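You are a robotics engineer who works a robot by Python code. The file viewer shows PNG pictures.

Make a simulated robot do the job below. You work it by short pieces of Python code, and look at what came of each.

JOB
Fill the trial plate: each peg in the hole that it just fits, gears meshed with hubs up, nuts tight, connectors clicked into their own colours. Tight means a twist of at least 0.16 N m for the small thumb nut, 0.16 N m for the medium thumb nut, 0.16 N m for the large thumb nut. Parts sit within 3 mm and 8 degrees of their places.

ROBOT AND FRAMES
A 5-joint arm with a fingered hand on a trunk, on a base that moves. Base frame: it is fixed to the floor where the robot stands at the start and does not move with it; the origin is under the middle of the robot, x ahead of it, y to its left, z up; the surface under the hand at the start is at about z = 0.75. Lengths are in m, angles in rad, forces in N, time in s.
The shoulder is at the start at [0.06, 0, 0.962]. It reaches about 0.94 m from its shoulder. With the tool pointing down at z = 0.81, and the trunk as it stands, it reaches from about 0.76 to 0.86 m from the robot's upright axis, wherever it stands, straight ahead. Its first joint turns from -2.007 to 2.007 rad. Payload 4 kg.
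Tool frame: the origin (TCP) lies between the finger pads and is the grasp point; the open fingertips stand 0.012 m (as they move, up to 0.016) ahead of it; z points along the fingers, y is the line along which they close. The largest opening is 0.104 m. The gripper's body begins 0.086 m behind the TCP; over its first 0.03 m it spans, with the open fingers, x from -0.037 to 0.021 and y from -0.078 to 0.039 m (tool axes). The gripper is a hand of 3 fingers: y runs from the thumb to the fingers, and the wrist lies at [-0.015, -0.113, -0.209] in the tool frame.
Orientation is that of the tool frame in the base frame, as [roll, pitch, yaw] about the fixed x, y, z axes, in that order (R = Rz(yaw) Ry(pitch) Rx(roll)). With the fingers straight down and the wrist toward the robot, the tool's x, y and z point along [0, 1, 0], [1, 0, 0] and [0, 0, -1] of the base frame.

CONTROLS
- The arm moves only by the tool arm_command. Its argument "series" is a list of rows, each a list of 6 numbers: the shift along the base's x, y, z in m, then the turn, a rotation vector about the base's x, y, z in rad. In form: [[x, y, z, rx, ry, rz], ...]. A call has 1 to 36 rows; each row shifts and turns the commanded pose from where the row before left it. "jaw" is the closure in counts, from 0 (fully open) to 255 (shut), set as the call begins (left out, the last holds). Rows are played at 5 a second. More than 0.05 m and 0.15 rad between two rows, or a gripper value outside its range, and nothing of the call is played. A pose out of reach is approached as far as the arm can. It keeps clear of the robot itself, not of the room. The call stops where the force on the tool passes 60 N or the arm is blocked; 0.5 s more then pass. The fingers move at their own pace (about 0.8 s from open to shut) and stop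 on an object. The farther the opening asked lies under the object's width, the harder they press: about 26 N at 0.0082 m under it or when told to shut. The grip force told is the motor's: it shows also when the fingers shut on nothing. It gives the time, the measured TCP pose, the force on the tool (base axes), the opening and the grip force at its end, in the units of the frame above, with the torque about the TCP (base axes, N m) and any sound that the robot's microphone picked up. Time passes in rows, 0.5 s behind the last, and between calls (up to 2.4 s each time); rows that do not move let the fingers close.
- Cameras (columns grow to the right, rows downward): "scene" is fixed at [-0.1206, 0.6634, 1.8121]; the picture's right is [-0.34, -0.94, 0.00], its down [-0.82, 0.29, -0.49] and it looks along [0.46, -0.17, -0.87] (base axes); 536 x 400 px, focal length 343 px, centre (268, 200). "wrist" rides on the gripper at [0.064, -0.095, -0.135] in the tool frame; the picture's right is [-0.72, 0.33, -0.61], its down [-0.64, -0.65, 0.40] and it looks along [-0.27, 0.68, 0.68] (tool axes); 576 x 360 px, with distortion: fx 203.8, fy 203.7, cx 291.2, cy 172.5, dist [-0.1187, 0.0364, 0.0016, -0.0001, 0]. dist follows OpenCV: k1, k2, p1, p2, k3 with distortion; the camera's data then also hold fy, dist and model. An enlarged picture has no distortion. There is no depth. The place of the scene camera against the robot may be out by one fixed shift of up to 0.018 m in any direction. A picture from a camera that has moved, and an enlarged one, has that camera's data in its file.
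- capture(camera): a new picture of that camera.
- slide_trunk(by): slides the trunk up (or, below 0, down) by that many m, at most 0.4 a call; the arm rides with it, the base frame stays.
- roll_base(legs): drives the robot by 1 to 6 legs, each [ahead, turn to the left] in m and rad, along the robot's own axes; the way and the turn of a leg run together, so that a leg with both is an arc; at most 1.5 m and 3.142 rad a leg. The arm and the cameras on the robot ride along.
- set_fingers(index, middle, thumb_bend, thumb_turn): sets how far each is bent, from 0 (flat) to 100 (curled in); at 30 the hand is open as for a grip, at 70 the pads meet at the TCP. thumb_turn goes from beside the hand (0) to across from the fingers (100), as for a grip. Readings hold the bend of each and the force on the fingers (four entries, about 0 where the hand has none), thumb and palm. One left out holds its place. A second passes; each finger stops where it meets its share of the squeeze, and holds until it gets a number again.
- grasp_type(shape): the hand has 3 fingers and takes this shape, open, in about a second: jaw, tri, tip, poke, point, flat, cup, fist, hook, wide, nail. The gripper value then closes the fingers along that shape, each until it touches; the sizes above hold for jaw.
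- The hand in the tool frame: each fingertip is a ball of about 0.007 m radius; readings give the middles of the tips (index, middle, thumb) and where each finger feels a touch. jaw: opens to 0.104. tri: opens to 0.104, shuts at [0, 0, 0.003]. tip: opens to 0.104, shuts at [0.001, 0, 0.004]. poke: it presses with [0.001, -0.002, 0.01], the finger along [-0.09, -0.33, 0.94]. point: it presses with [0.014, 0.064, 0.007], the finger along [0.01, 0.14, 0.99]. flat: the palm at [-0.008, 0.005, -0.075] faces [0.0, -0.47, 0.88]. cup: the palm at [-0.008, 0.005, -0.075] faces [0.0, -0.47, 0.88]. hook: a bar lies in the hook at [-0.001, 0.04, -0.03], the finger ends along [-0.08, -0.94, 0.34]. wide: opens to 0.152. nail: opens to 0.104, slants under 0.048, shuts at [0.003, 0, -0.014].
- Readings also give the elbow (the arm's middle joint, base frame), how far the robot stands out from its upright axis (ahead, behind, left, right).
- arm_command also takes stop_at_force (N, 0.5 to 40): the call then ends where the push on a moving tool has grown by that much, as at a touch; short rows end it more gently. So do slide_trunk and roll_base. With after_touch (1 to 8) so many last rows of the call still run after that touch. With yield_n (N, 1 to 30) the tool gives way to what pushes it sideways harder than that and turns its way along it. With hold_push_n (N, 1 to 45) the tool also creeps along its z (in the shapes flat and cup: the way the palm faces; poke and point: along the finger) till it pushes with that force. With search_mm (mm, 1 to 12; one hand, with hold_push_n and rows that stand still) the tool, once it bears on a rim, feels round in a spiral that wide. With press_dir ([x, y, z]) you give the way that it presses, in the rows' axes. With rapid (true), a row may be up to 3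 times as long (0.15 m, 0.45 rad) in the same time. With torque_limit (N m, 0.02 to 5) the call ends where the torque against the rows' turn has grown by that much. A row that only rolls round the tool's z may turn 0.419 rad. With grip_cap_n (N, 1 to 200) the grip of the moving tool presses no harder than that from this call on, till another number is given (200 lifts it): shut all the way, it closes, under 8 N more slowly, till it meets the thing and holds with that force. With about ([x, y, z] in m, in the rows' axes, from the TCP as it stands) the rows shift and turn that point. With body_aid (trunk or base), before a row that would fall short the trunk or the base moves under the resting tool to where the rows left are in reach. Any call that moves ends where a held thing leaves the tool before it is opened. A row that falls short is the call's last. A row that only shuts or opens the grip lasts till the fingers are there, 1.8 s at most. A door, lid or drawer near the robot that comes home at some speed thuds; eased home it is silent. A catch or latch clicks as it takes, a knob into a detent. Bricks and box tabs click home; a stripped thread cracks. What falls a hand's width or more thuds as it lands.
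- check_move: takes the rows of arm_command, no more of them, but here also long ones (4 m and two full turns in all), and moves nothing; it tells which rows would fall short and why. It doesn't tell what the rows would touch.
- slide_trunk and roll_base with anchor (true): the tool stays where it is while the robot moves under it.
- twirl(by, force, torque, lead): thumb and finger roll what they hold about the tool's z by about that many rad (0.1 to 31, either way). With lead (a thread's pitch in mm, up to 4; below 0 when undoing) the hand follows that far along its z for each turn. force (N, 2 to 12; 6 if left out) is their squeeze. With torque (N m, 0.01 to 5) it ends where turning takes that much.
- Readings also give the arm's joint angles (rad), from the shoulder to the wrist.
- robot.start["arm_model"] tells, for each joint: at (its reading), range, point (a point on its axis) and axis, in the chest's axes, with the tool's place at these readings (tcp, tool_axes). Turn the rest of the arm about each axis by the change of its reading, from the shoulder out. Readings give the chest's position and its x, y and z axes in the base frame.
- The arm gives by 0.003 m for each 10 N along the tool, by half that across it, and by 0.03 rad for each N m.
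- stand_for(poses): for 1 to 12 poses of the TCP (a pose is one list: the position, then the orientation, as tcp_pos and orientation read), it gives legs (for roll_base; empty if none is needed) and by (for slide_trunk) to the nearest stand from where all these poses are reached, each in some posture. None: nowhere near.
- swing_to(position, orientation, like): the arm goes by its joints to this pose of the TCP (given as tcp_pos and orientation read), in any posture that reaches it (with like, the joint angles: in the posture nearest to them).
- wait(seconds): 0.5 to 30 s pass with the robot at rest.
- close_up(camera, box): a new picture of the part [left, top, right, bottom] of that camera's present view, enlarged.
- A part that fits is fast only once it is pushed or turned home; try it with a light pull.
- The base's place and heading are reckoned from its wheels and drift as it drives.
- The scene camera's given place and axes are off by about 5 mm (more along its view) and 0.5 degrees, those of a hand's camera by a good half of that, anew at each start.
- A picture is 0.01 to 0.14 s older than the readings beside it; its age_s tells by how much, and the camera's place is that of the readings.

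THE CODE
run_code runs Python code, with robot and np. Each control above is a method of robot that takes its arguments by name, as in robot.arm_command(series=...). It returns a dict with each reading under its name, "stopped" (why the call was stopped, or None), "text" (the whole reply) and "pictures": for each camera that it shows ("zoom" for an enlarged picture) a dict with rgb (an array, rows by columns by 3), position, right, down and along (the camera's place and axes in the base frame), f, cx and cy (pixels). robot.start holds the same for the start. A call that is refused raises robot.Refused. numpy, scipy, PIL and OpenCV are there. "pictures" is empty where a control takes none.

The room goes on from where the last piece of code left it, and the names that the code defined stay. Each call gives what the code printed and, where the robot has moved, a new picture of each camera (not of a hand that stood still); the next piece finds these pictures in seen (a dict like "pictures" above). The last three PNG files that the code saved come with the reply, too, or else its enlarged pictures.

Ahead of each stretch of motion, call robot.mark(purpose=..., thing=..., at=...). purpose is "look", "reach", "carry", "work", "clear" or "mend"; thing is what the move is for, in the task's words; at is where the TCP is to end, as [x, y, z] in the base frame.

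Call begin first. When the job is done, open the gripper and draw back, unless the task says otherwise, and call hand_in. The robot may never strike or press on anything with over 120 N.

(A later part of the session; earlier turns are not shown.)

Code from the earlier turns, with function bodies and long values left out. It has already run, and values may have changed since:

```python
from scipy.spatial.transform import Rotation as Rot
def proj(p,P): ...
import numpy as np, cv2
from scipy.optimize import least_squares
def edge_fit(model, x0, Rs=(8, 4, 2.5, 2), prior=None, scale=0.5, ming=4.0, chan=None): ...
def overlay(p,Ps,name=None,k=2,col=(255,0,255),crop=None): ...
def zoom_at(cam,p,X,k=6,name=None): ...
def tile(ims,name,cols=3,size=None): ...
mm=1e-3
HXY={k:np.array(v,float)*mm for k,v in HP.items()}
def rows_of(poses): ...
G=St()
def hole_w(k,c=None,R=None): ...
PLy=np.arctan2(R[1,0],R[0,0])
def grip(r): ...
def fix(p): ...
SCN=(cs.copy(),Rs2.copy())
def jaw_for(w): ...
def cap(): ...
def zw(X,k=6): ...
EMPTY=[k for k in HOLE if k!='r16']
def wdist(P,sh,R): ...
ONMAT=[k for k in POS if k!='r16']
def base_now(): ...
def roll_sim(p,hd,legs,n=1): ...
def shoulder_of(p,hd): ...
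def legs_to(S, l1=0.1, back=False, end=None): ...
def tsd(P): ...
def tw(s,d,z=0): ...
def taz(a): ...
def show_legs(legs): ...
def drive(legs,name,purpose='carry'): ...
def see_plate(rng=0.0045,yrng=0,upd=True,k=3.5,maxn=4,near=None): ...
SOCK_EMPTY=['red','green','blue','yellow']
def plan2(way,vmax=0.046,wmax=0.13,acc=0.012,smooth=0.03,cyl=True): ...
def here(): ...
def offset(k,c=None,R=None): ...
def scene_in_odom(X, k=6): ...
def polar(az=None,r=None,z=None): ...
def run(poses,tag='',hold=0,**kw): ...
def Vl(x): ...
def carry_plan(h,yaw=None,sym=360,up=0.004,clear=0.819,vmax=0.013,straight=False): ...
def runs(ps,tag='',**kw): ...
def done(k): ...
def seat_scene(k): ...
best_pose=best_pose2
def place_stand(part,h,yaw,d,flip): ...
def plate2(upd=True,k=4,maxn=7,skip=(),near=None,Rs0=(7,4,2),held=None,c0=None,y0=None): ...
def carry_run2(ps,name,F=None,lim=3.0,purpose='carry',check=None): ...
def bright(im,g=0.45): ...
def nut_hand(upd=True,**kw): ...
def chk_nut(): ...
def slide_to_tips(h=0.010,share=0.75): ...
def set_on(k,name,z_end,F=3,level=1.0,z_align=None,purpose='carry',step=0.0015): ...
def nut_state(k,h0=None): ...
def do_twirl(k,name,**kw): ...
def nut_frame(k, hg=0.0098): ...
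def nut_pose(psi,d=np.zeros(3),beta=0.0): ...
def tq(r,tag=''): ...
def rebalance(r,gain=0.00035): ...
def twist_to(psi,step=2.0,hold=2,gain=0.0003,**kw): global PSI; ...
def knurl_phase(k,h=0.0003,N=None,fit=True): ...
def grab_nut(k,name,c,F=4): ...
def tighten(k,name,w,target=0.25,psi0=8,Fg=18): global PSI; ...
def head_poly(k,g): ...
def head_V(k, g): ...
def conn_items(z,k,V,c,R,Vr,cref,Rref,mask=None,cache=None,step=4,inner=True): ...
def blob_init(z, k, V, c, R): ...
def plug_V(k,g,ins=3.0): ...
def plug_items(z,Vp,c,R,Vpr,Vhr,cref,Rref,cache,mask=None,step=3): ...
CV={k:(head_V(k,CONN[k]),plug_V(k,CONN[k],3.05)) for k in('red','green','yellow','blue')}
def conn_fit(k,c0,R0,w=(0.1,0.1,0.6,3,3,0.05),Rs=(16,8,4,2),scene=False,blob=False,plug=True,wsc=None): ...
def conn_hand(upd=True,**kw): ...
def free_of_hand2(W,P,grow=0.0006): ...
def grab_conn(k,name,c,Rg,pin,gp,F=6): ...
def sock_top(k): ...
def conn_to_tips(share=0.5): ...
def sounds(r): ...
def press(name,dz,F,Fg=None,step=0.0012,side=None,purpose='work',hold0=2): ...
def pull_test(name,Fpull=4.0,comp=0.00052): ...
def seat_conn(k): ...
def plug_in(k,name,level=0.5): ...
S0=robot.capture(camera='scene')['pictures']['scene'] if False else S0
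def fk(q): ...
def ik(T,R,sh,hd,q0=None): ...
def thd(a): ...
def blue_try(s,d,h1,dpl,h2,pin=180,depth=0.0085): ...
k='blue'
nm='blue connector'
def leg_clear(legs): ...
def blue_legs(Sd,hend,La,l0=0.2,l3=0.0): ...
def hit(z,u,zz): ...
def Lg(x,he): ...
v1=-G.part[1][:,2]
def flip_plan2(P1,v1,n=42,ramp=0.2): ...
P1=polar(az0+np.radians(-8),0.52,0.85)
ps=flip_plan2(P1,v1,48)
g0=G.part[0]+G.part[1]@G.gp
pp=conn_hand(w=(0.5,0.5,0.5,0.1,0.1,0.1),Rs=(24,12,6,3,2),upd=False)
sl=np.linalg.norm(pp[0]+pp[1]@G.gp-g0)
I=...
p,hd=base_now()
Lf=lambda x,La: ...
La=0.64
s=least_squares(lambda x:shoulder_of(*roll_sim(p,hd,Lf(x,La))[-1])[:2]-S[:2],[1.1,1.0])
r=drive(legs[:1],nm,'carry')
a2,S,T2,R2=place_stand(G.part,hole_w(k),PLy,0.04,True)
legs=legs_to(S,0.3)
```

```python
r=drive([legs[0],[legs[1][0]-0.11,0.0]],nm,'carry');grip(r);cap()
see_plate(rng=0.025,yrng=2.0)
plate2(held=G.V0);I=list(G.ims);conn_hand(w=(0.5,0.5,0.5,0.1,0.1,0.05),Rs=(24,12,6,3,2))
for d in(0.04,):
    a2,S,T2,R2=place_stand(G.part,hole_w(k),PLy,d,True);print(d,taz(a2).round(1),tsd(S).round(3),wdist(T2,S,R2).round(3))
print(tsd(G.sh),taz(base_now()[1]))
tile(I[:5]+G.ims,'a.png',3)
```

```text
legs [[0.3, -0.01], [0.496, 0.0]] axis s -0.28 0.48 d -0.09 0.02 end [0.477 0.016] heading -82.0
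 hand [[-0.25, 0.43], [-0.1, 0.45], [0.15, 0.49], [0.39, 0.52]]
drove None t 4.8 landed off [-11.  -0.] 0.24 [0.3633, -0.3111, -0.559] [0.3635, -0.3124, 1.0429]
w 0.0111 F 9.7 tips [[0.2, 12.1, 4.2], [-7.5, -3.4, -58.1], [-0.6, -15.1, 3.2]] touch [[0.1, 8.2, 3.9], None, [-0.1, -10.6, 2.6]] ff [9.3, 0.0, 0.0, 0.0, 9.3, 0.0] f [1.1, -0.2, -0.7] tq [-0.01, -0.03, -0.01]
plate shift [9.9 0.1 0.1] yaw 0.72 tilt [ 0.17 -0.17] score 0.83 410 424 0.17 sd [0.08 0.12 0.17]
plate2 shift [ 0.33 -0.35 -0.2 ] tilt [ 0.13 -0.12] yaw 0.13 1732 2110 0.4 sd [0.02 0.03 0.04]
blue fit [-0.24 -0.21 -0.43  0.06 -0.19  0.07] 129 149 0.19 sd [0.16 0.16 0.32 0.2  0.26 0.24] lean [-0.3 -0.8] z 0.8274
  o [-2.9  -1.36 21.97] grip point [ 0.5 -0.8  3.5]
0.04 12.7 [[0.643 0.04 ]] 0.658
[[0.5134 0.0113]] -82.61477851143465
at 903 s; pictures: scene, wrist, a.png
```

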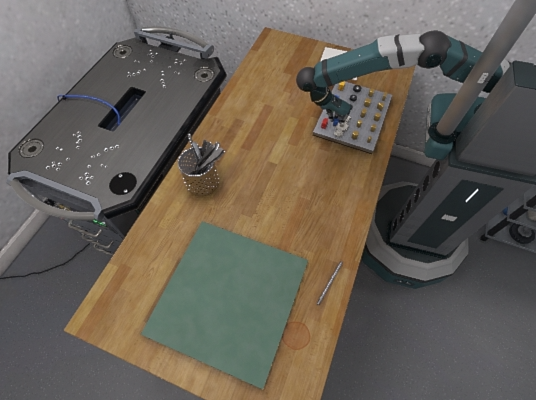

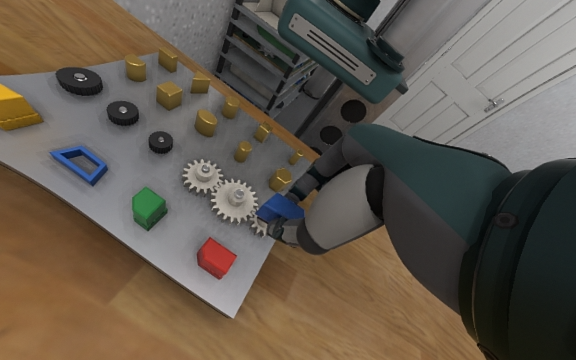

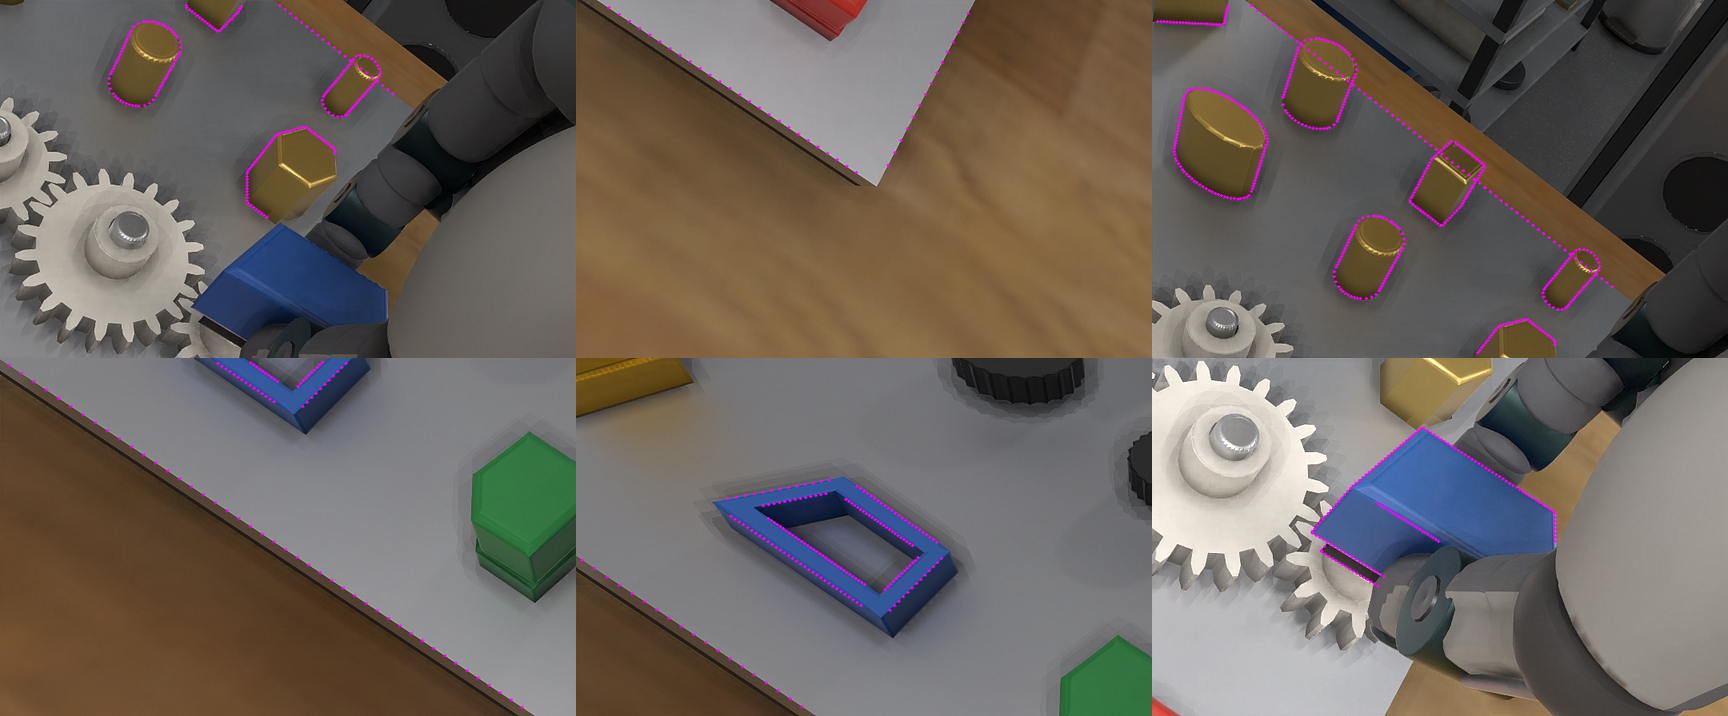

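```python
p,hd=base_now()
s=least_squares(lambda x:shoulder_of(*roll_sim(p,hd,[[x[0],x[1]]])[-1])[:2]-S[:2],[0.13,0.05]);legs=[[float(s.x[0]),float(s.x[1])]];print(leg_clear(legs))
r=drive(legs,nm,'carry');grip(r);cap()
see_plate(rng=0.012,yrng=1.5)
plate2(held=G.V0);I=list(G.ims);conn_hand(w=(0.5,0.5,0.5,0.1,0.1,0.05),Rs=(24,12,6,3,2))
T_,R_,e_=best_pose(sock_top(k),PLy,360);print(np.degrees(ik(T_,R_,G.sh,base_now()[1])[0]).round(0))
print(tsd(G.sh),taz(base_now()[1]))
tile(I[:2]+G.ims,'a.png',3)
```

```text
(np.float64(1.0584422805573759), np.float64(0.41310207548573247), np.float64(0.0044455344849980705))
legs [[0.133, 0.093]] axis s 0.47 0.58 d 0.01 0.03 end [0.585 0.027] heading -77.3
 hand [[0.42, 0.52], [0.46, 0.53]]
drove None t 1.6 landed off [-1.5  1.3] 0.02 [0.4761, -0.378, -0.468] [0.4779, -0.3766, 1.0422]
w 0.0111 F 10.2 tips [[0.2, 12.1, 4.2], [-7.5, -3.4, -58.1], [-0.6, -15.1, 3.2]] touch [[0.7, 7.9, 4.3], None, [-0.6, -10.1, 3.4]] ff [9.3, 0.1, 0.1, 0.1, 9.3, 0.0] f [-0.4, -0.3, -0.4] tq [-0.07, 0.04, 0.05]
plate shift [-2.1  2.5  1.2] yaw 0.05 tilt [ 0.23 -0.05] score 0.89 476 497 0.21 sd [0.05 0.11 0.17]
plate2 shift [ 0.07 -0.28  0.92] tilt [0.17 0.06] yaw 0.05 1338 1520 0.32 sd [0.02 0.03 0.05]
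blue fit [ 0.01  0.08  0.09  0.07  0.05 -0.15] 133 149 0.16 sd [0.13 0.14 0.26 0.2  0.26 0.22] lean [-0.  -0.9] z 0.8286
  o [-2.94 -1.44 21.87] grip point [ 0.5 -0.8  3.4]
heading error -0.2 -> -0.1, tilt 0.1
[ -90.   67.   51.  102. -164.]
[[0.6437 0.0394]] -77.36221893725897
at 904 s; pictures: scene, wrist, a.png
```

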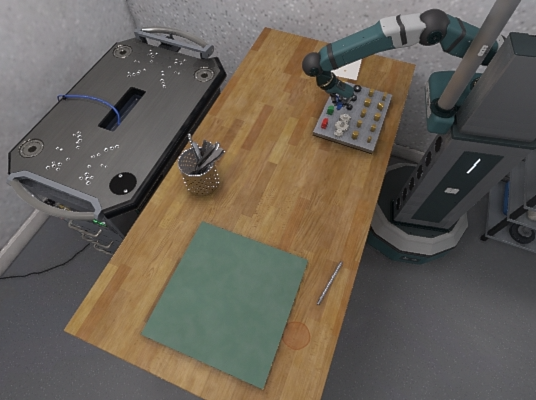

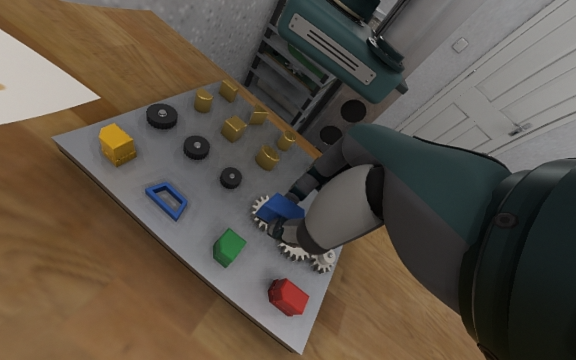

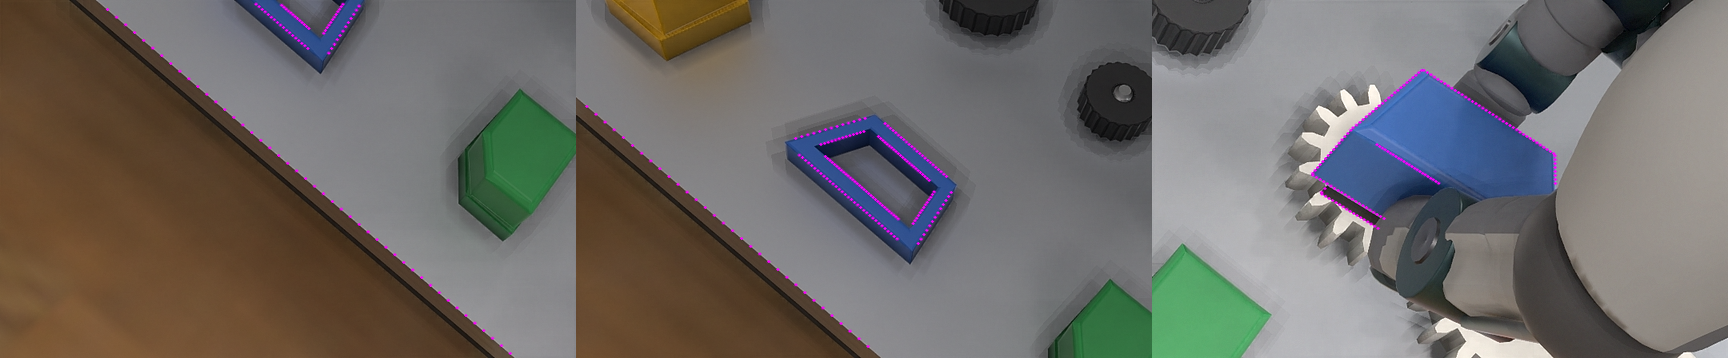

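```python
G.ims2=[];ps=carry_plan(sock_top(k),PLy,360,up=0.007,clear=0.817,vmax=0.011,straight=True)
print(robot.check_move(series=rows_of([G.cmd]+ps))['text'][:100]);carry_run2(ps,nm)
plate2(held=G.V0);I=list(G.ims);conn_hand(scene=True,w=(0.3,0.3,0.3,0.1,0.1,0.05));I2=list(G.ims);e=offset(k);tile(I2+I[:2],'a.png',2)
```

```text
heading error -0.2 -> -0.1, tilt 0.1
every row is in reach
fingertips at the last pose, as now bent (base frame): [[0.784, 0.045, 0.811],
14 rows
[[-0.2, -4.4, -0.6], [0.3, 5.8, -0.6]] 9.4 10.2
plate2 shift [ 0.94 -0.63 -0.65] tilt [0.1  0.06] yaw -0.07 737 862 0.1 sd [0.03 0.04 0.04]
blue fit [ 0.65  0.54  1.21 -0.4   0.33 -0.38] 219 333 0.32 sd [0.07 0.05 0.1  0.21 0.27 0.21] lean [0.3 0.1] z 0.7931
  o [-2.57 -2.05 20.69] grip point [ 0.9 -1.6  2.2]
bottom-hole [ 0.74  1.13 18.96] in plate axes [-0.19  1.36 18.96] heading -0.8 lean [0.  0.3]
at 908 s; pictures: scene, wrist, a.png
```

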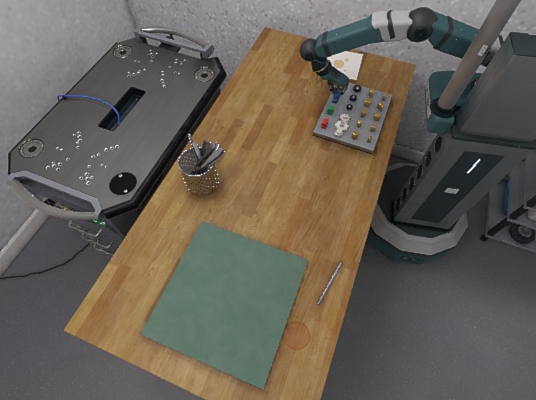

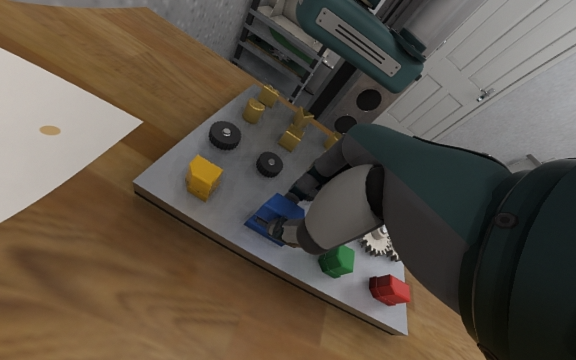

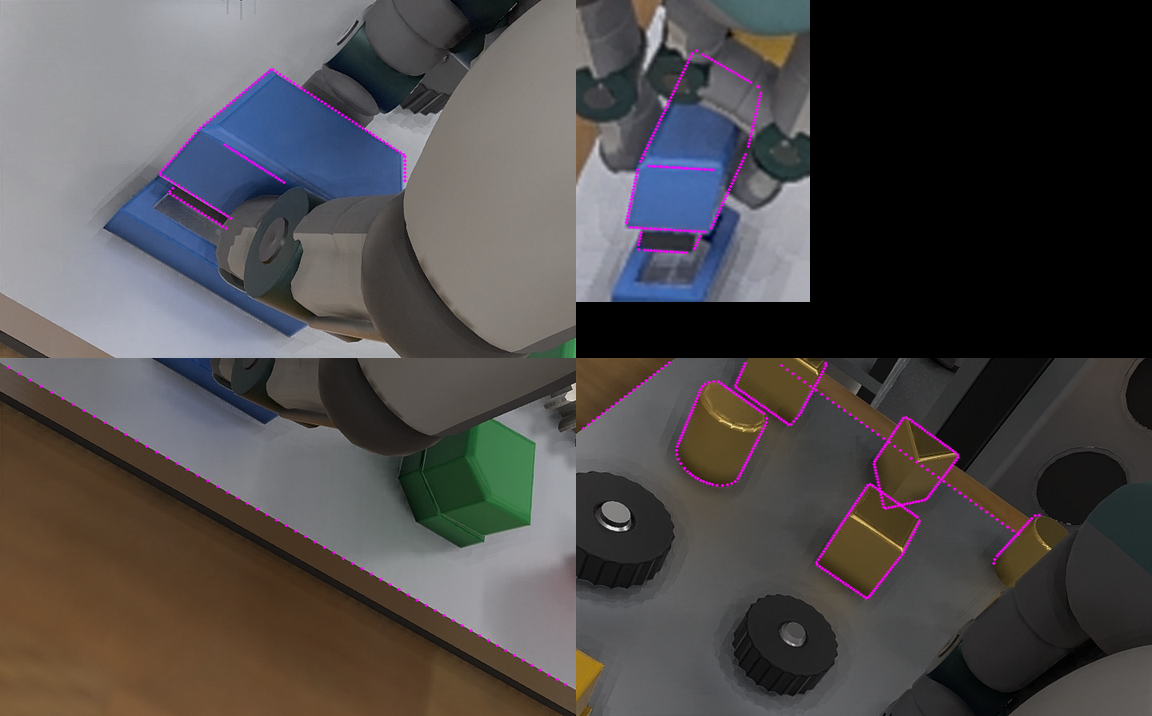

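```python
conn_to_tips();e=offset(k)
r=set_on(k,nm,0.002,F=4,level=0.5,z_align=0.012)
plate2(held=G.V0);conn_hand(scene=True,plug=False,Rs=(10,6,3,2),w=(0.3,0.3,0.3,0.1,0.1,0.05));e=offset(k);tile(G.ims,'a.png',2)
```

```text
slid 0.4
bottom-hole [ 0.53  1.02 18.63] in plate axes [-0.27  1.14 18.63] heading -0.8 lean [0.  0.3]
stopped in row 10: the force on the tool changed by as much  foot height 8.2
w 0.0114 F 9.9 tips [[0.2, 12.1, 4.2], [-7.5, -3.4, -58.1], [-0.6, -15.1, 3.2]] touch [[0.0, 7.7, 3.9], None, [1.0, -10.1, 3.1]] ff [9.6, 0.0, 0.0, 0.1, 9.4, 0.0] f [-0.2, 0.9, 0.3] tq [0.01, 0.03, 0.02]
[]
plate2 shift [0.04 0.17 1.1 ] tilt [0.03 0.15] yaw 0.09 1035 1287 0.14 sd [0.02 0.04 0.04]
blue fit [ 0.54  0.34  0.59  3.25 -1.88  0.92] 191 289 0.31 sd [0.11 0.06 0.13 0.35 0.34 0.27] lean [-1.5 -3.1] z 0.7831
  o [-2.64 -3.71 20.33] grip point [ 1.  -2.1  2. ]
bottom-hole [1.02 1.38 7.37] in plate axes [-0.11  1.7   7.37] heading 0.2 lean [ 0.7 -3.4]
at 910 s; pictures: scene, wrist, a.png
```

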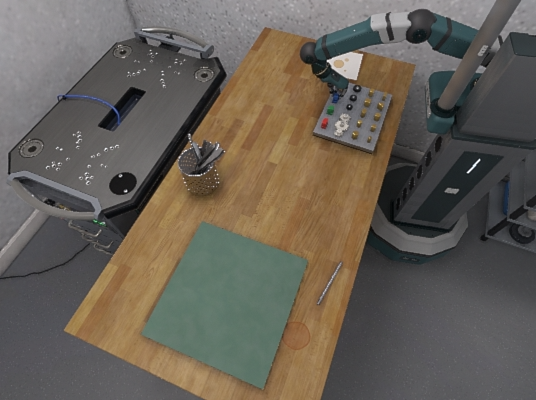

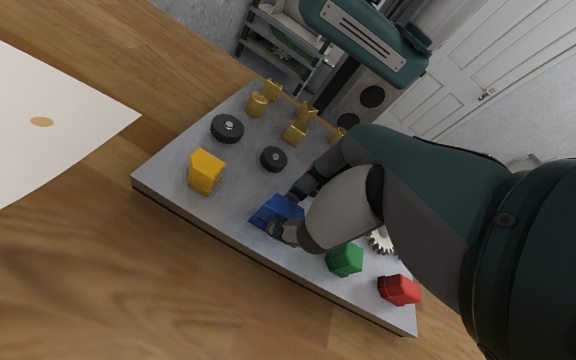

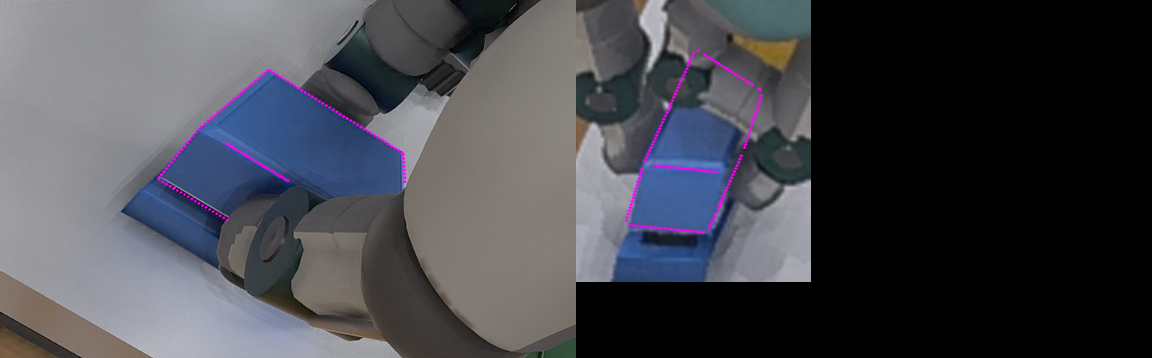

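```python
bad=G.part
# undo that fit
Rw=Rot.from_rotvec(np.radians([3.25,-1.88,0.92])).as_matrix();Rp=G.R.T@Rw.T@G.R@bad[1]
G.part=(np.array([0.0008,-0.0013,0.0025])-Rp@G.gp,Rp);e=offset(k)
mid=sock_top(k);z1=zw(mid+[0,0,0.008],6);z2=scene_in_odom(mid)
cw,Rw=G.T+G.R@G.part[0],G.R@G.part[1]
def edges(V):
    return cw+V@Rw.T
I=[]
for z,kk,cr in((z1,1.5,None),(z2,5,55)):
    im=bright(z['rgb'],0.7).copy();u=proj(z,edges(G.V0))
    if cr: cx,cy=proj(z,mid+[0,0,0.008])[0].astype(int);im=im[cy-cr:cy+cr,cx-cr:cx+cr];u=u-[cx-cr,cy-cr]
    im=cv2.resize(im,None,fx=kk,fy=kk,interpolation=cv2.INTER_CUBIC)
    for a,b in (u+0.5)*kk-0.5: cv2.circle(im,(int(round(a)),int(round(b))),2,(255,0,255),-1)
    I.append(im)
tile(I,'a.png',2)
```

```text
bottom-hole [-0.2  -0.22  6.79] in plate axes [-0.03 -0.3   6.79] heading -0.8 lean [0.  0.3]
at 910 s; pictures: a.png
```

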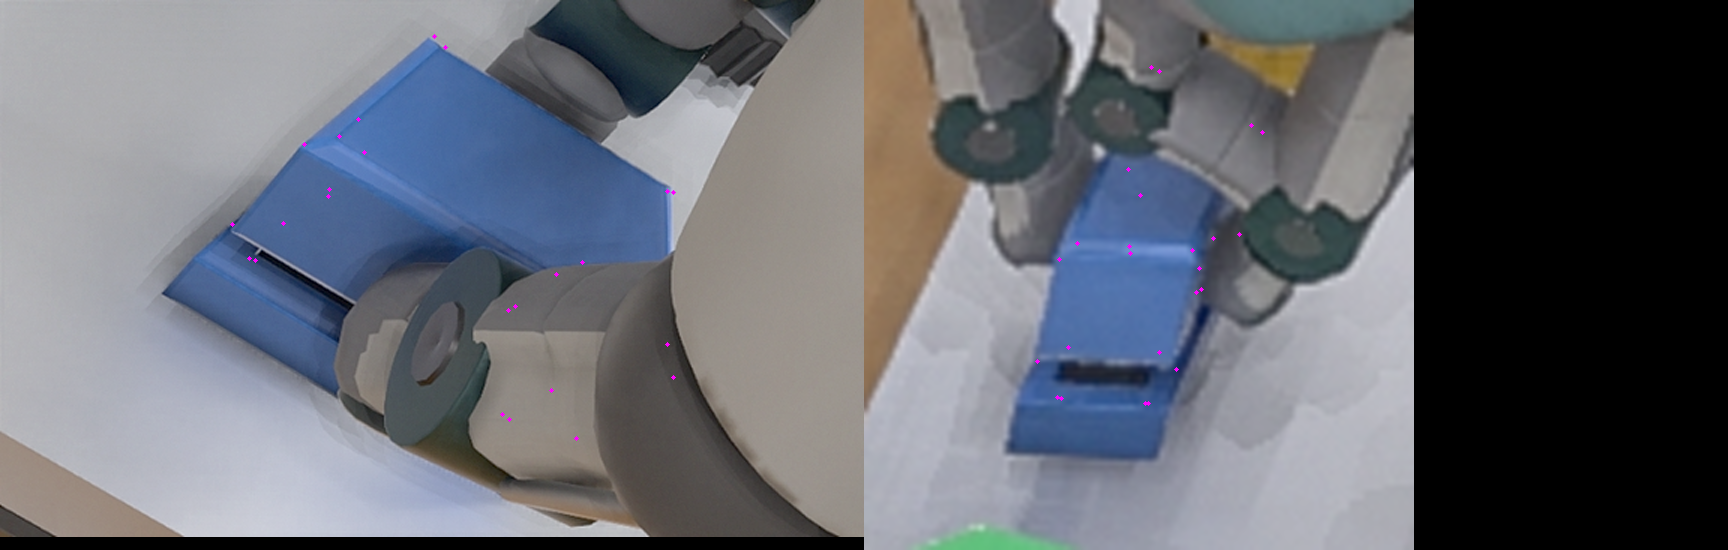

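```python
r=press(nm,0.021,14,Fg=22,step=0.0015,side=np.zeros(3))
mid=sock_top(k);plate2(held=G.V0);e=offset(k)
z1=zw(mid+[0,0,0.008],6);z2=scene_in_odom(mid);cx,cy=proj(z2,mid+[0,0,0.008])[0].astype(int)
tile([bright(z1['rgb'],0.7),cv2.resize(bright(z2['rgb'],0.7)[cy-55:cy+55,cx-55:cx+55],None,fx=4,fy=4,interpolation=cv2.INTER_CUBIC)],'a.png',2)
```

```text
stopped in row 9: the force on the tool chang went 4.1 []
w 0.0103 F 22.0 tips [[0.4, 12.2, 3.6], [-8.6, -1.8, -57.8], [0.8, -14.1, 1.9]] touch [[1.9, 7.6, 3.6], None, [0.7, -9.7, 2.5]] ff [20.9, 0.0, 0.0, 0.0, 21.1, 0.1] f [1.6, -1.9, -2.4] tq [-0.03, 0.01, 0.03]
plate2 shift [-0.71 -1.39  0.65] tilt [-0.02  0.21] yaw 0.04 998 1297 0.15 sd [0.02 0.04 0.04]
bottom-hole [-0.98  0.54  1.7 ] in plate axes [-1.11 -0.21  1.7 ] heading -0.7 lean [-0.   0.1]
at 913 s; pictures: scene, wrist, a.png
```

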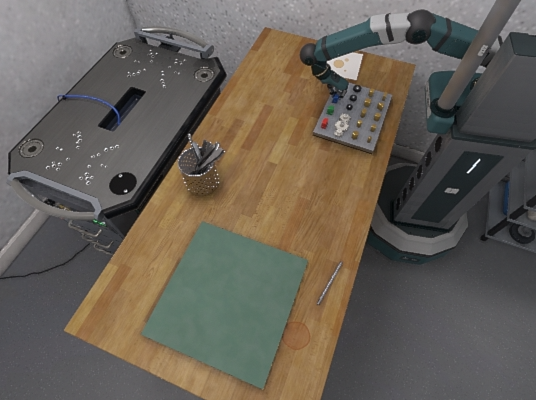

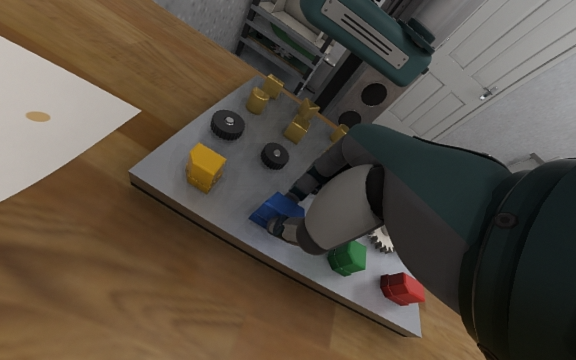

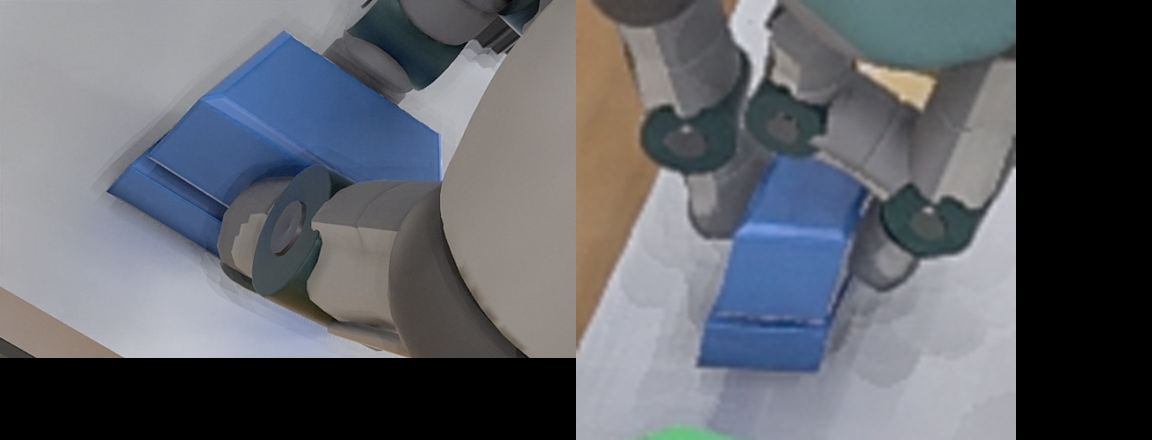

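```python
r=press(nm,0.021,23,step=0.0015)
mid=sock_top(k);plate2(held=G.V0);e=offset(k)
z1=zw(mid+[0,0,0.008],6);z2=scene_in_odom(mid);cx,cy=proj(z2,mid+[0,0,0.008])[0].astype(int)
tile([bright(z1['rgb'],0.7),cv2.resize(bright(z2['rgb'],0.7)[cy-55:cy+55,cx-55:cx+55],None,fx=4,fy=4,interpolation=cv2.INTER_CUBIC)],'a.png',2)
```

```text
stopped in row 11: the force on the tool chan went 3.8 ['heard: snap']
w 0.0103 F 21.9 tips [[0.4, 11.8, 4.8], [-8.6, -1.8, -57.8], [0.4, -14.4, 1.4]] touch [[1.0, 7.5, 4.5], None, [-0.1, -10.5, 3.3]] ff [21.2, 0.1, 0.0, 0.1, 21.4, 0.0] f [-2.9, 3.5, 3.2] tq [-0.04, 0.04, -0.03]
plate2 shift [0.2  1.59 0.96] tilt [-0.04  0.17] yaw -0.03 978 1291 0.14 sd [0.02 0.04 0.04]
bottom-hole [ 0.23 -0.34 -0.27] in plate axes [ 0.4  -0.12 -0.27] heading -0.8 lean [0.1 0. ]
at 916 s; pictures: scene, wrist, a.png
```

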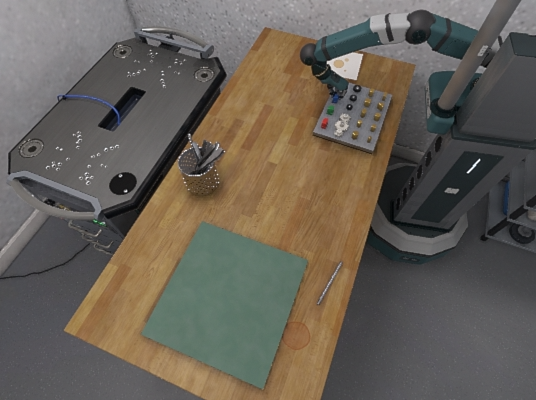

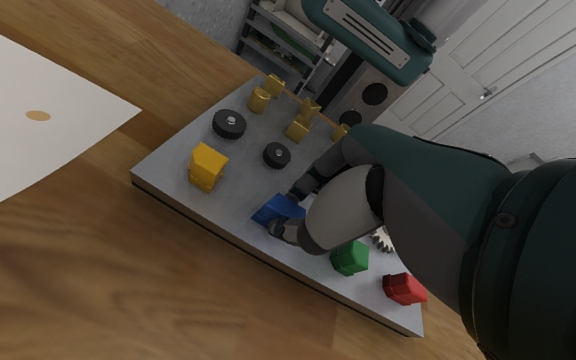

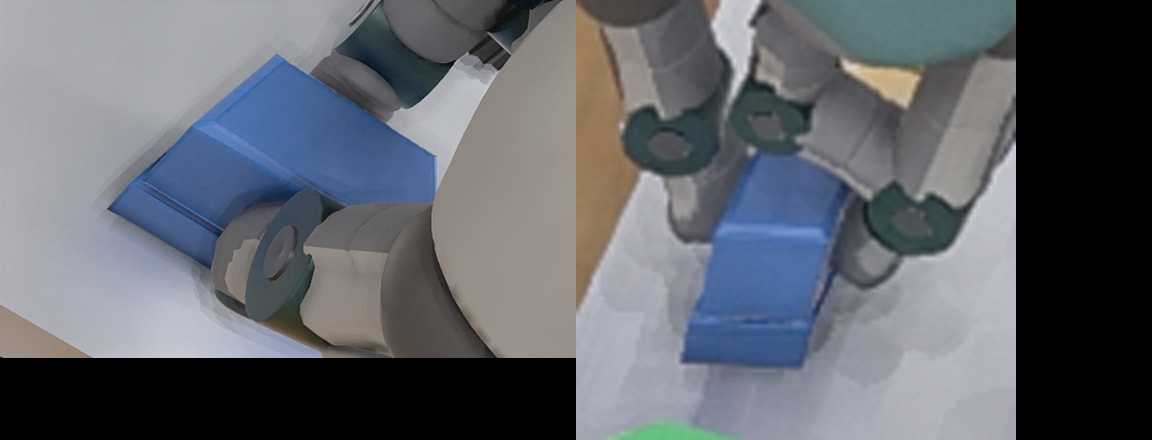

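```python
r=pull_test(nm,comp=0.0005)
mid=sock_top(k);plate2(held=G.V0);e=offset(k)
z1=zw(mid+[0,0,0.008],6);z2=scene_in_odom(mid);cx,cy=proj(z2,mid+[0,0,0.008])[0].astype(int)
tile([bright(z1['rgb'],0.7),cv2.resize(bright(z2['rgb'],0.7)[cy-55:cy+55,cx-55:cx+55],None,fx=4,fy=4,interpolation=cv2.INTER_CUBIC)],'a.png',2)
```

```text
eased 1.1 [-2.3, 4.6, 2.3]
pull: None went 4.4 []
w 0.0102 F 21.9 tips [[0.4, 11.8, 4.8], [-8.6, -1.8, -57.8], [0.4, -14.4, 3.5]] touch [[0.5, 7.9, 4.0], None, [0.0, -9.7, 2.9]] ff [19.1, 0.0, 0.0, 0.1, 21.0, 0.0] f [-2.6, 3.7, -3.0] tq [0.01, 0.01, -0.03]
plate2 shift [ 0.58 -0.46 -0.29] tilt [0.08 0.07] yaw -0.06 972 1292 0.14 sd [0.02 0.04 0.04]
bottom-hole [ 0.52 -1.01  0.94] in plate axes [ 1.04 -0.45  0.95] heading -0.8 lean [0.1 0.1]
at 918 s; pictures: scene, wrist, a.png
```

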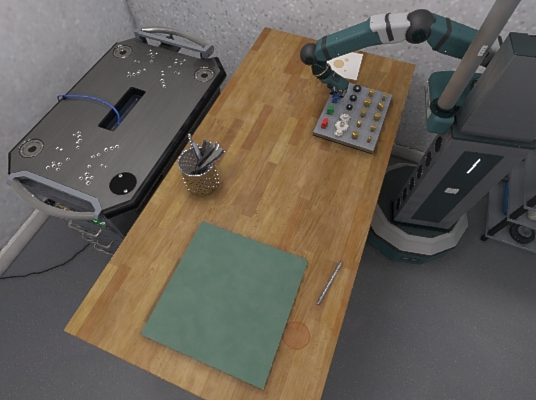

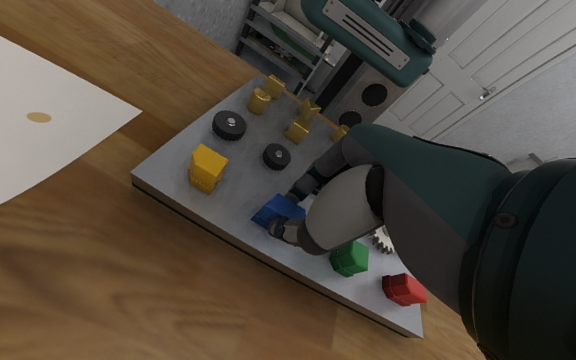

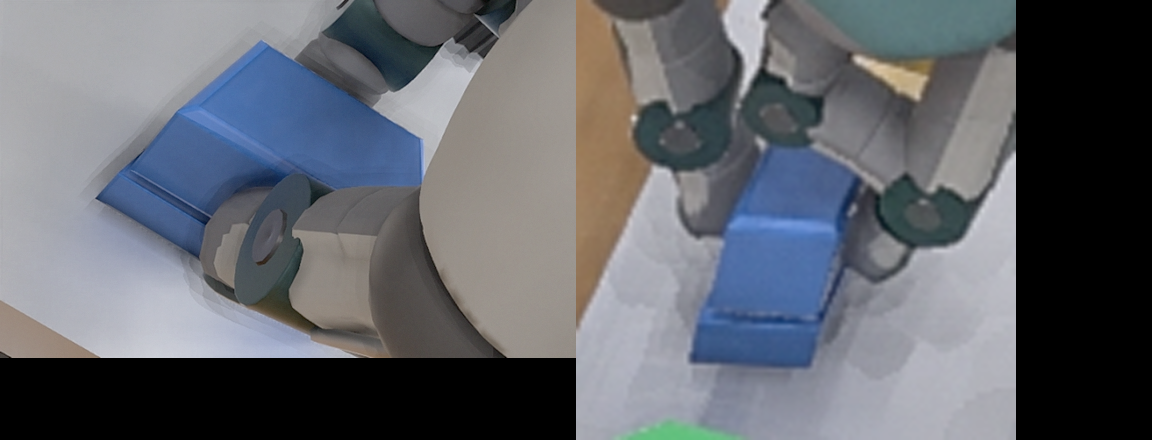

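```python
def seat_both(k,wrist=True,scene=True):
    c,R=G.pl;mid=c+R@np.r_[HXY[k],0.02];Wf=fix(G.W);V=CV[k][0];zs=[]
    if wrist: zs.append((zw(mid,5),lambda P:free_of_hand2(Wf,P),4))
    if scene: zs.append((scene_in_odom(mid),(lambda P:((P-mid)@R)[:,0]*np.sign(((tw(1,0)-tw(0,0))@R)[0])<-0.003) if abs(((tw(1,0)-tw(0,0))@R)[0])>0.7 else None,1.0))
    ps=lambda x:(c+R@np.r_[HXY[k]+x[:2]*mm,x[2]*mm],R@Rot.from_rotvec(np.radians(x[3:6])).as_matrix());ca={}
    def mod(x,ref):
        out=[]
        for i,(z,mk_,st) in enumerate(zs):
            L=conn_items(z,k,V,*ps(x),V,*ps(ref),mask=mk_,cache=ca.setdefault((i,ref.tobytes()),{}),step=st);key=(i,ref.tobytes(),'h')
            if key not in ca: ca[key]=((L[0][1]-ps(x)[0])@R)[:,2]>0.017
            out+=[(L[0][0],L[0][1][ca[key]],L[0][2][ca[key]],1)]+L[1:]
        return out
    x,inf=edge_fit(mod,np.array([0,0,0.5,0,0,0.]),Rs=(10,6,3,2),prior=lambda y:y*[1,1,0.05,0.3,0.3,0.3],ming=2);print(k,'x,y,foot,tilts,heading',x.round(2),inf['inl'],inf['of'],round(inf['med'],2),inf['sd'].round(2));m=mod(x,x)
    return [overlay(dict(z,rgb=bright(z['rgb'],0.8)),[q[1] for q in m if np.allclose(q[0]['position'],z['position'])],k=1 if st>2 else 3,**({} if st>2 else dict(crop=55))) for z,_,st in zs]
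I=seat_both('blue');seat_both('blue',scene=False);I+=seat_both('green',scene=False);I+=seat_both('yellow',scene=False);I+=seat_both('red',scene=False)
tile(I,'a.png',3)
```

```text
blue x,y,foot,tilts,heading [-0.18  1.31  1.48  3.5   1.1  -0.21] 144 154 0.24 [0.22 0.22 0.16 0.38 0.4  0.28]
blue x,y,foot,tilts,heading [-0.43  0.88  0.84  3.73  1.33 -0.31] 91 96 0.22 [0.33 0.67 0.68 0.5  0.5  0.35]
green x,y,foot,tilts,heading [-0.84 -0.65 -0.48  0.39 -1.05  0.7 ] 86 118 0.22 [0.52 0.37 0.48 0.34 0.4  0.34]
yellow x,y,foot,tilts,heading [-0.19 -0.89  0.34 -1.8  -0.13  1.91] 152 169 0.15 [0.15 0.28 0.25 0.27 0.25 0.18]
red x,y,foot,tilts,heading [-0.68  0.46 -0.31  2.57 -1.04  1.27] 117 141 0.42 [0.65 0.33 0.4  0.33 0.29 0.26]
at 918 s; pictures: a.png
```

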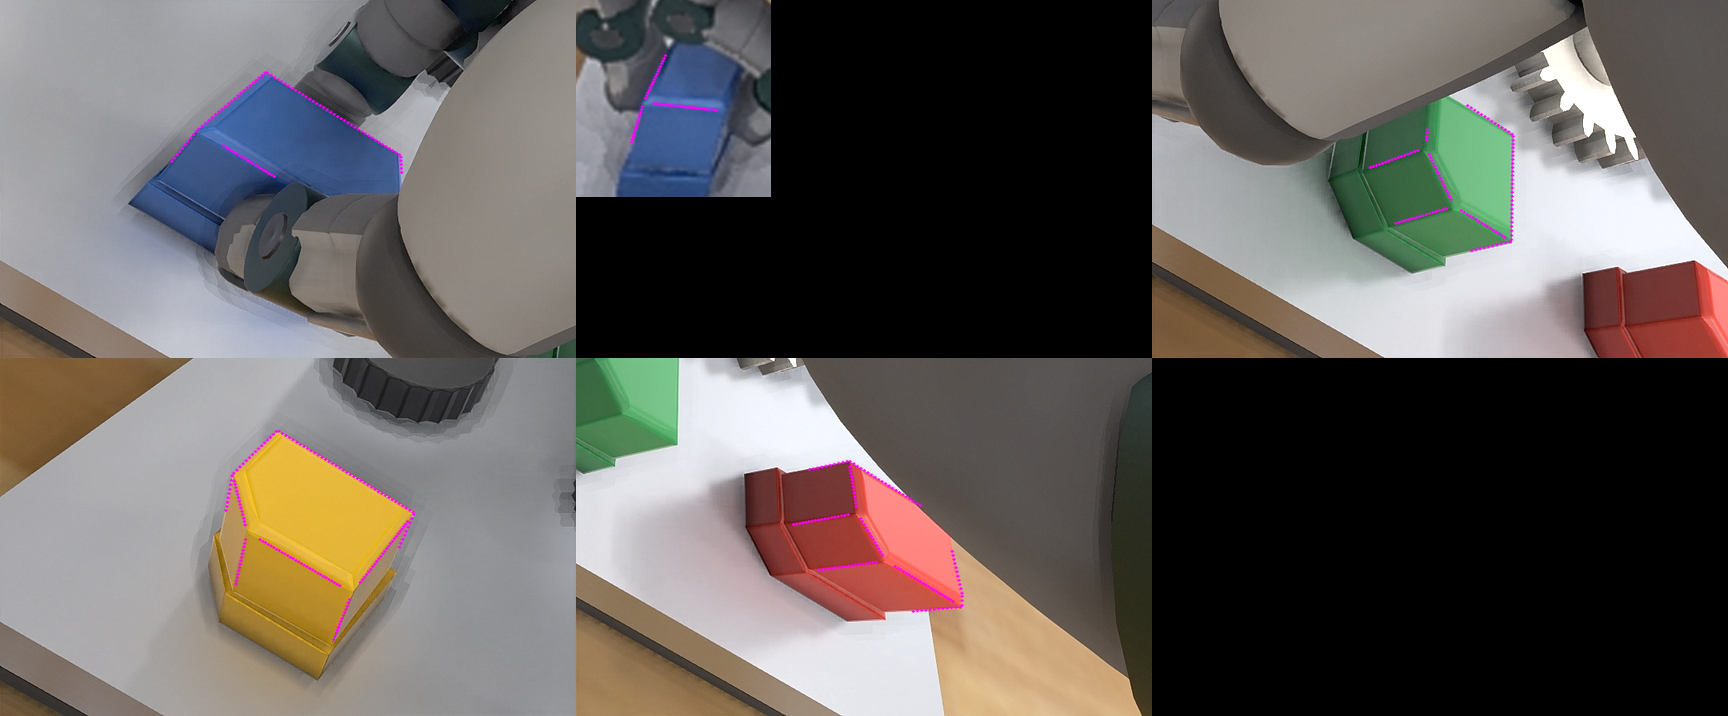

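```python
r=press(nm,0.021,22,step=0.0015)
plate2(held=G.V0);e=offset(k)
I=seat_both('blue');mid=sock_top(k);z2=scene_in_odom(mid);cx,cy=proj(z2,mid+[0,0,0.008])[0].astype(int)
tile([I[0],cv2.resize(bright(z2['rgb'],0.7)[cy-55:cy+55,cx-55:cx+55],None,fx=4,fy=4,interpolation=cv2.INTER_CUBIC)],'a.png',2)
```

```text
stopped in row 11: the force on the tool chan went 4.2 []
w 0.0102 F 22.2 tips [[0.4, 11.8, 4.8], [-8.6, -1.8, -57.8], [0.4, -14.4, 3.5]] touch [[1.2, 8.8, 4.4], None, [-0.2, -9.6, 3.3]] ff [22.0, 0.0, 0.0, 0.0, 21.4, 0.0] f [-0.1, 0.5, 4.0] tq [0.0, 0.02, 0.0]
plate2 shift [ 0.38  0.48 -0.05] tilt [0.03 0.06] yaw 0.02 994 1297 0.15 sd [0.02 0.04 0.04]
bottom-hole [-0.01 -0.09 -0.49] in plate axes [ 0.05 -0.08 -0.49] heading -0.8 lean [0.  0.1]
blue x,y,foot,tilts,heading [-0.21  1.7   1.05  3.29 -0.28  0.02] 145 155 0.22 [0.22 0.21 0.16 0.37 0.4  0.28]
at 920 s; pictures: scene, wrist, a.png
```

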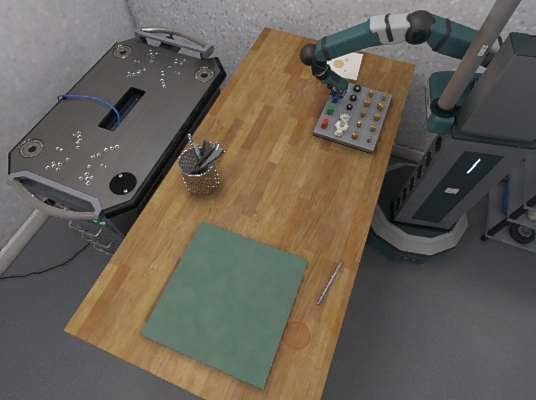

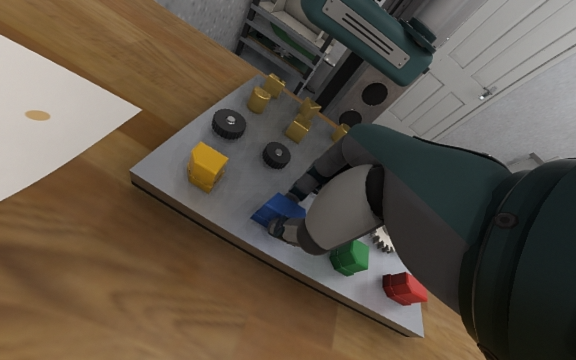

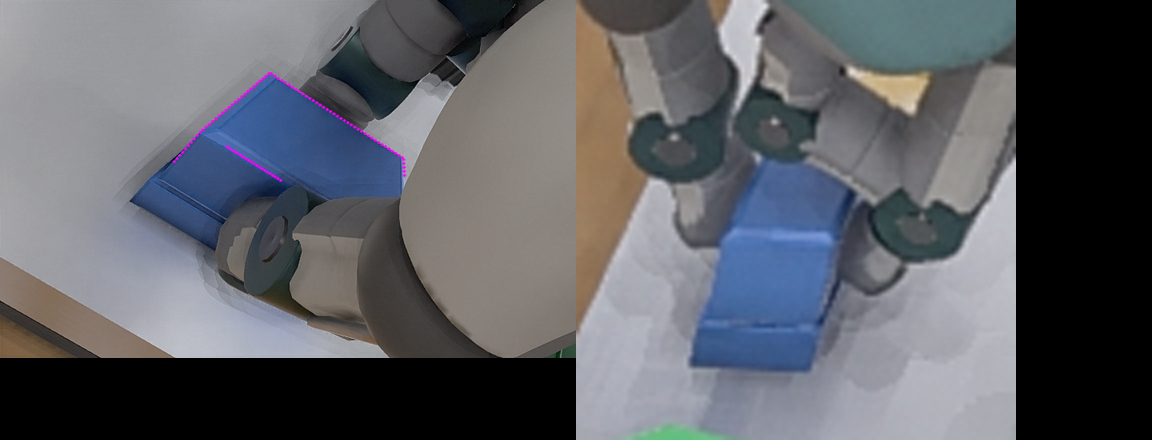

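```python
p0,v=here();P1=polar(None,0.41,0.965)
ps=plan2([(p0,v),(p0+[0,0,0.06],v),(P1,v)],acc=0.012,vmax=0.035,smooth=0.03)
t=robot.check_move(series=rows_of([G.cmd]+ps))['text'];print(len(ps),t[:200]);print(np.degrees(ik(*ps[-1],G.sh,base_now()[1])[0]).round(0))
assert 'every row' in t
i=next(j for j,(P,_) in enumerate(ps) if P[2]>p0[2]+0.055);print(i,[round(P[2],3) for P,_ in ps])
robot.mark(purpose='clear',thing=nm,at=P1.tolist())
r=run([G.cmd]*3+ps,'release',jaw=jaw_for(0.036),grip_cap_n=200);done('blue');print(r['stopped'],r['gripper_width'],r['contact_force'],sounds(r));cap()
```

```text
9 every row is in reach
fingertips at the last pose, as now bent (base frame): [[0.727, -0.057, 0.959], [0.721, -0.033, 1.018], [0.742, -0.037, 0.959]]
[ -91.   32.   88.  100. -163.]
2 [np.float64(0.805), np.float64(0.824), np.float64(0.855), np.float64(0.88), np.float64(0.902), np.float64(0.925), np.float64(0.946), np.float64(0.96), np.float64(0.965)]
None 0.0361 [-0.2, 0.1, 0.6] []
at 924 s; pictures: scene, wrist
```

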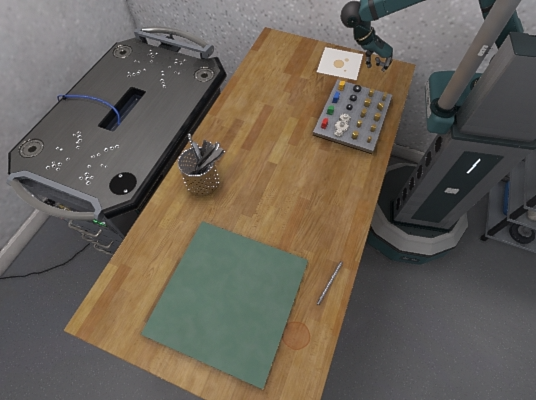

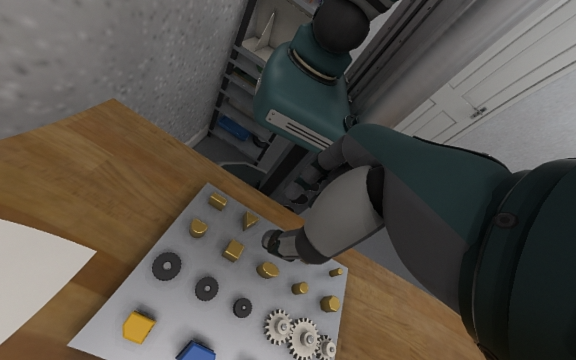

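```python
print(ONMAT,EMPTY,SOCK_EMPTY,list(HXY))
I=[seat_conn(q) for q in('red','green','blue','yellow')]
pegs=[q for q in HXY if q not in CV and not q.startswith(('g','n'))];print(pegs)
J=[]
for q in pegs:
    try: J.append(seat_scene(q))
    except Exception as e: print(q,'err',e)
cs,Rs=SCN;zf=zoom_at('scene',S0,cs,k=4.5)
tile([zf['rgb']],'b.png',1)
tile(I,'a.png',4)
J=[j for j in J if isinstance(j,np.ndarray) and j.ndim==3]
if J: tile(J,'c.png',5)
```

```text
[] [] [] ['hex', 'r16', 'oval', 'sq22', 'D', 'r12', 'sq16', 'r22', 'tri', 'rect', 'red', 'green', 'blue', 'yellow', 'gS', 'gL', 'gM', 'nS', 'nM', 'nL']
red seat x,y,foot,heading [-0.03  0.25  0.46  0.48] 82 95
green seat x,y,foot,heading [-0.02  0.18  0.6   0.99] 81 94
blue seat x,y,foot,heading [-0.01  0.14  0.2   0.05] 96 107
yellow seat x,y,foot,heading [-0.03  0.22  0.15  2.09] 82 90
['hex', 'r16', 'oval', 'sq22', 'D', 'r12', 'sq16', 'r22', 'tri', 'rect']
hex seat x,y,height,heading [-0.07  0.04 25.93  0.75] 99 99
r16 seat x,y,height,heading [ 0.04  0.27 25.75 -0.04] 64 71
oval seat x,y,height,heading [ 0.05  0.09 26.   -0.38] 71 90
sq22 seat x,y,height,heading [ 0.06  0.4  26.03  0.5 ] 108 108
D seat x,y,height,heading [-0.04  0.21 25.77  0.94] 79 79
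r12 seat x,y,height,heading [ 0.11  0.03 25.49  0.04] 60 60
sq16 seat x,y,height,heading [ 0.16  0.23 25.98 -0.91] 92 92
r22 seat x,y,height,heading [ 0.19  0.17 25.82  0.06] 83 84
tri seat x,y,height,heading [-0.06 -0.24 26.39  0.21] 105 105
rect seat x,y,height,heading [ 0.02 -0.08 25.41 -0.27] 86 90
at 924 s; pictures: b.png, a.png, c.png
```

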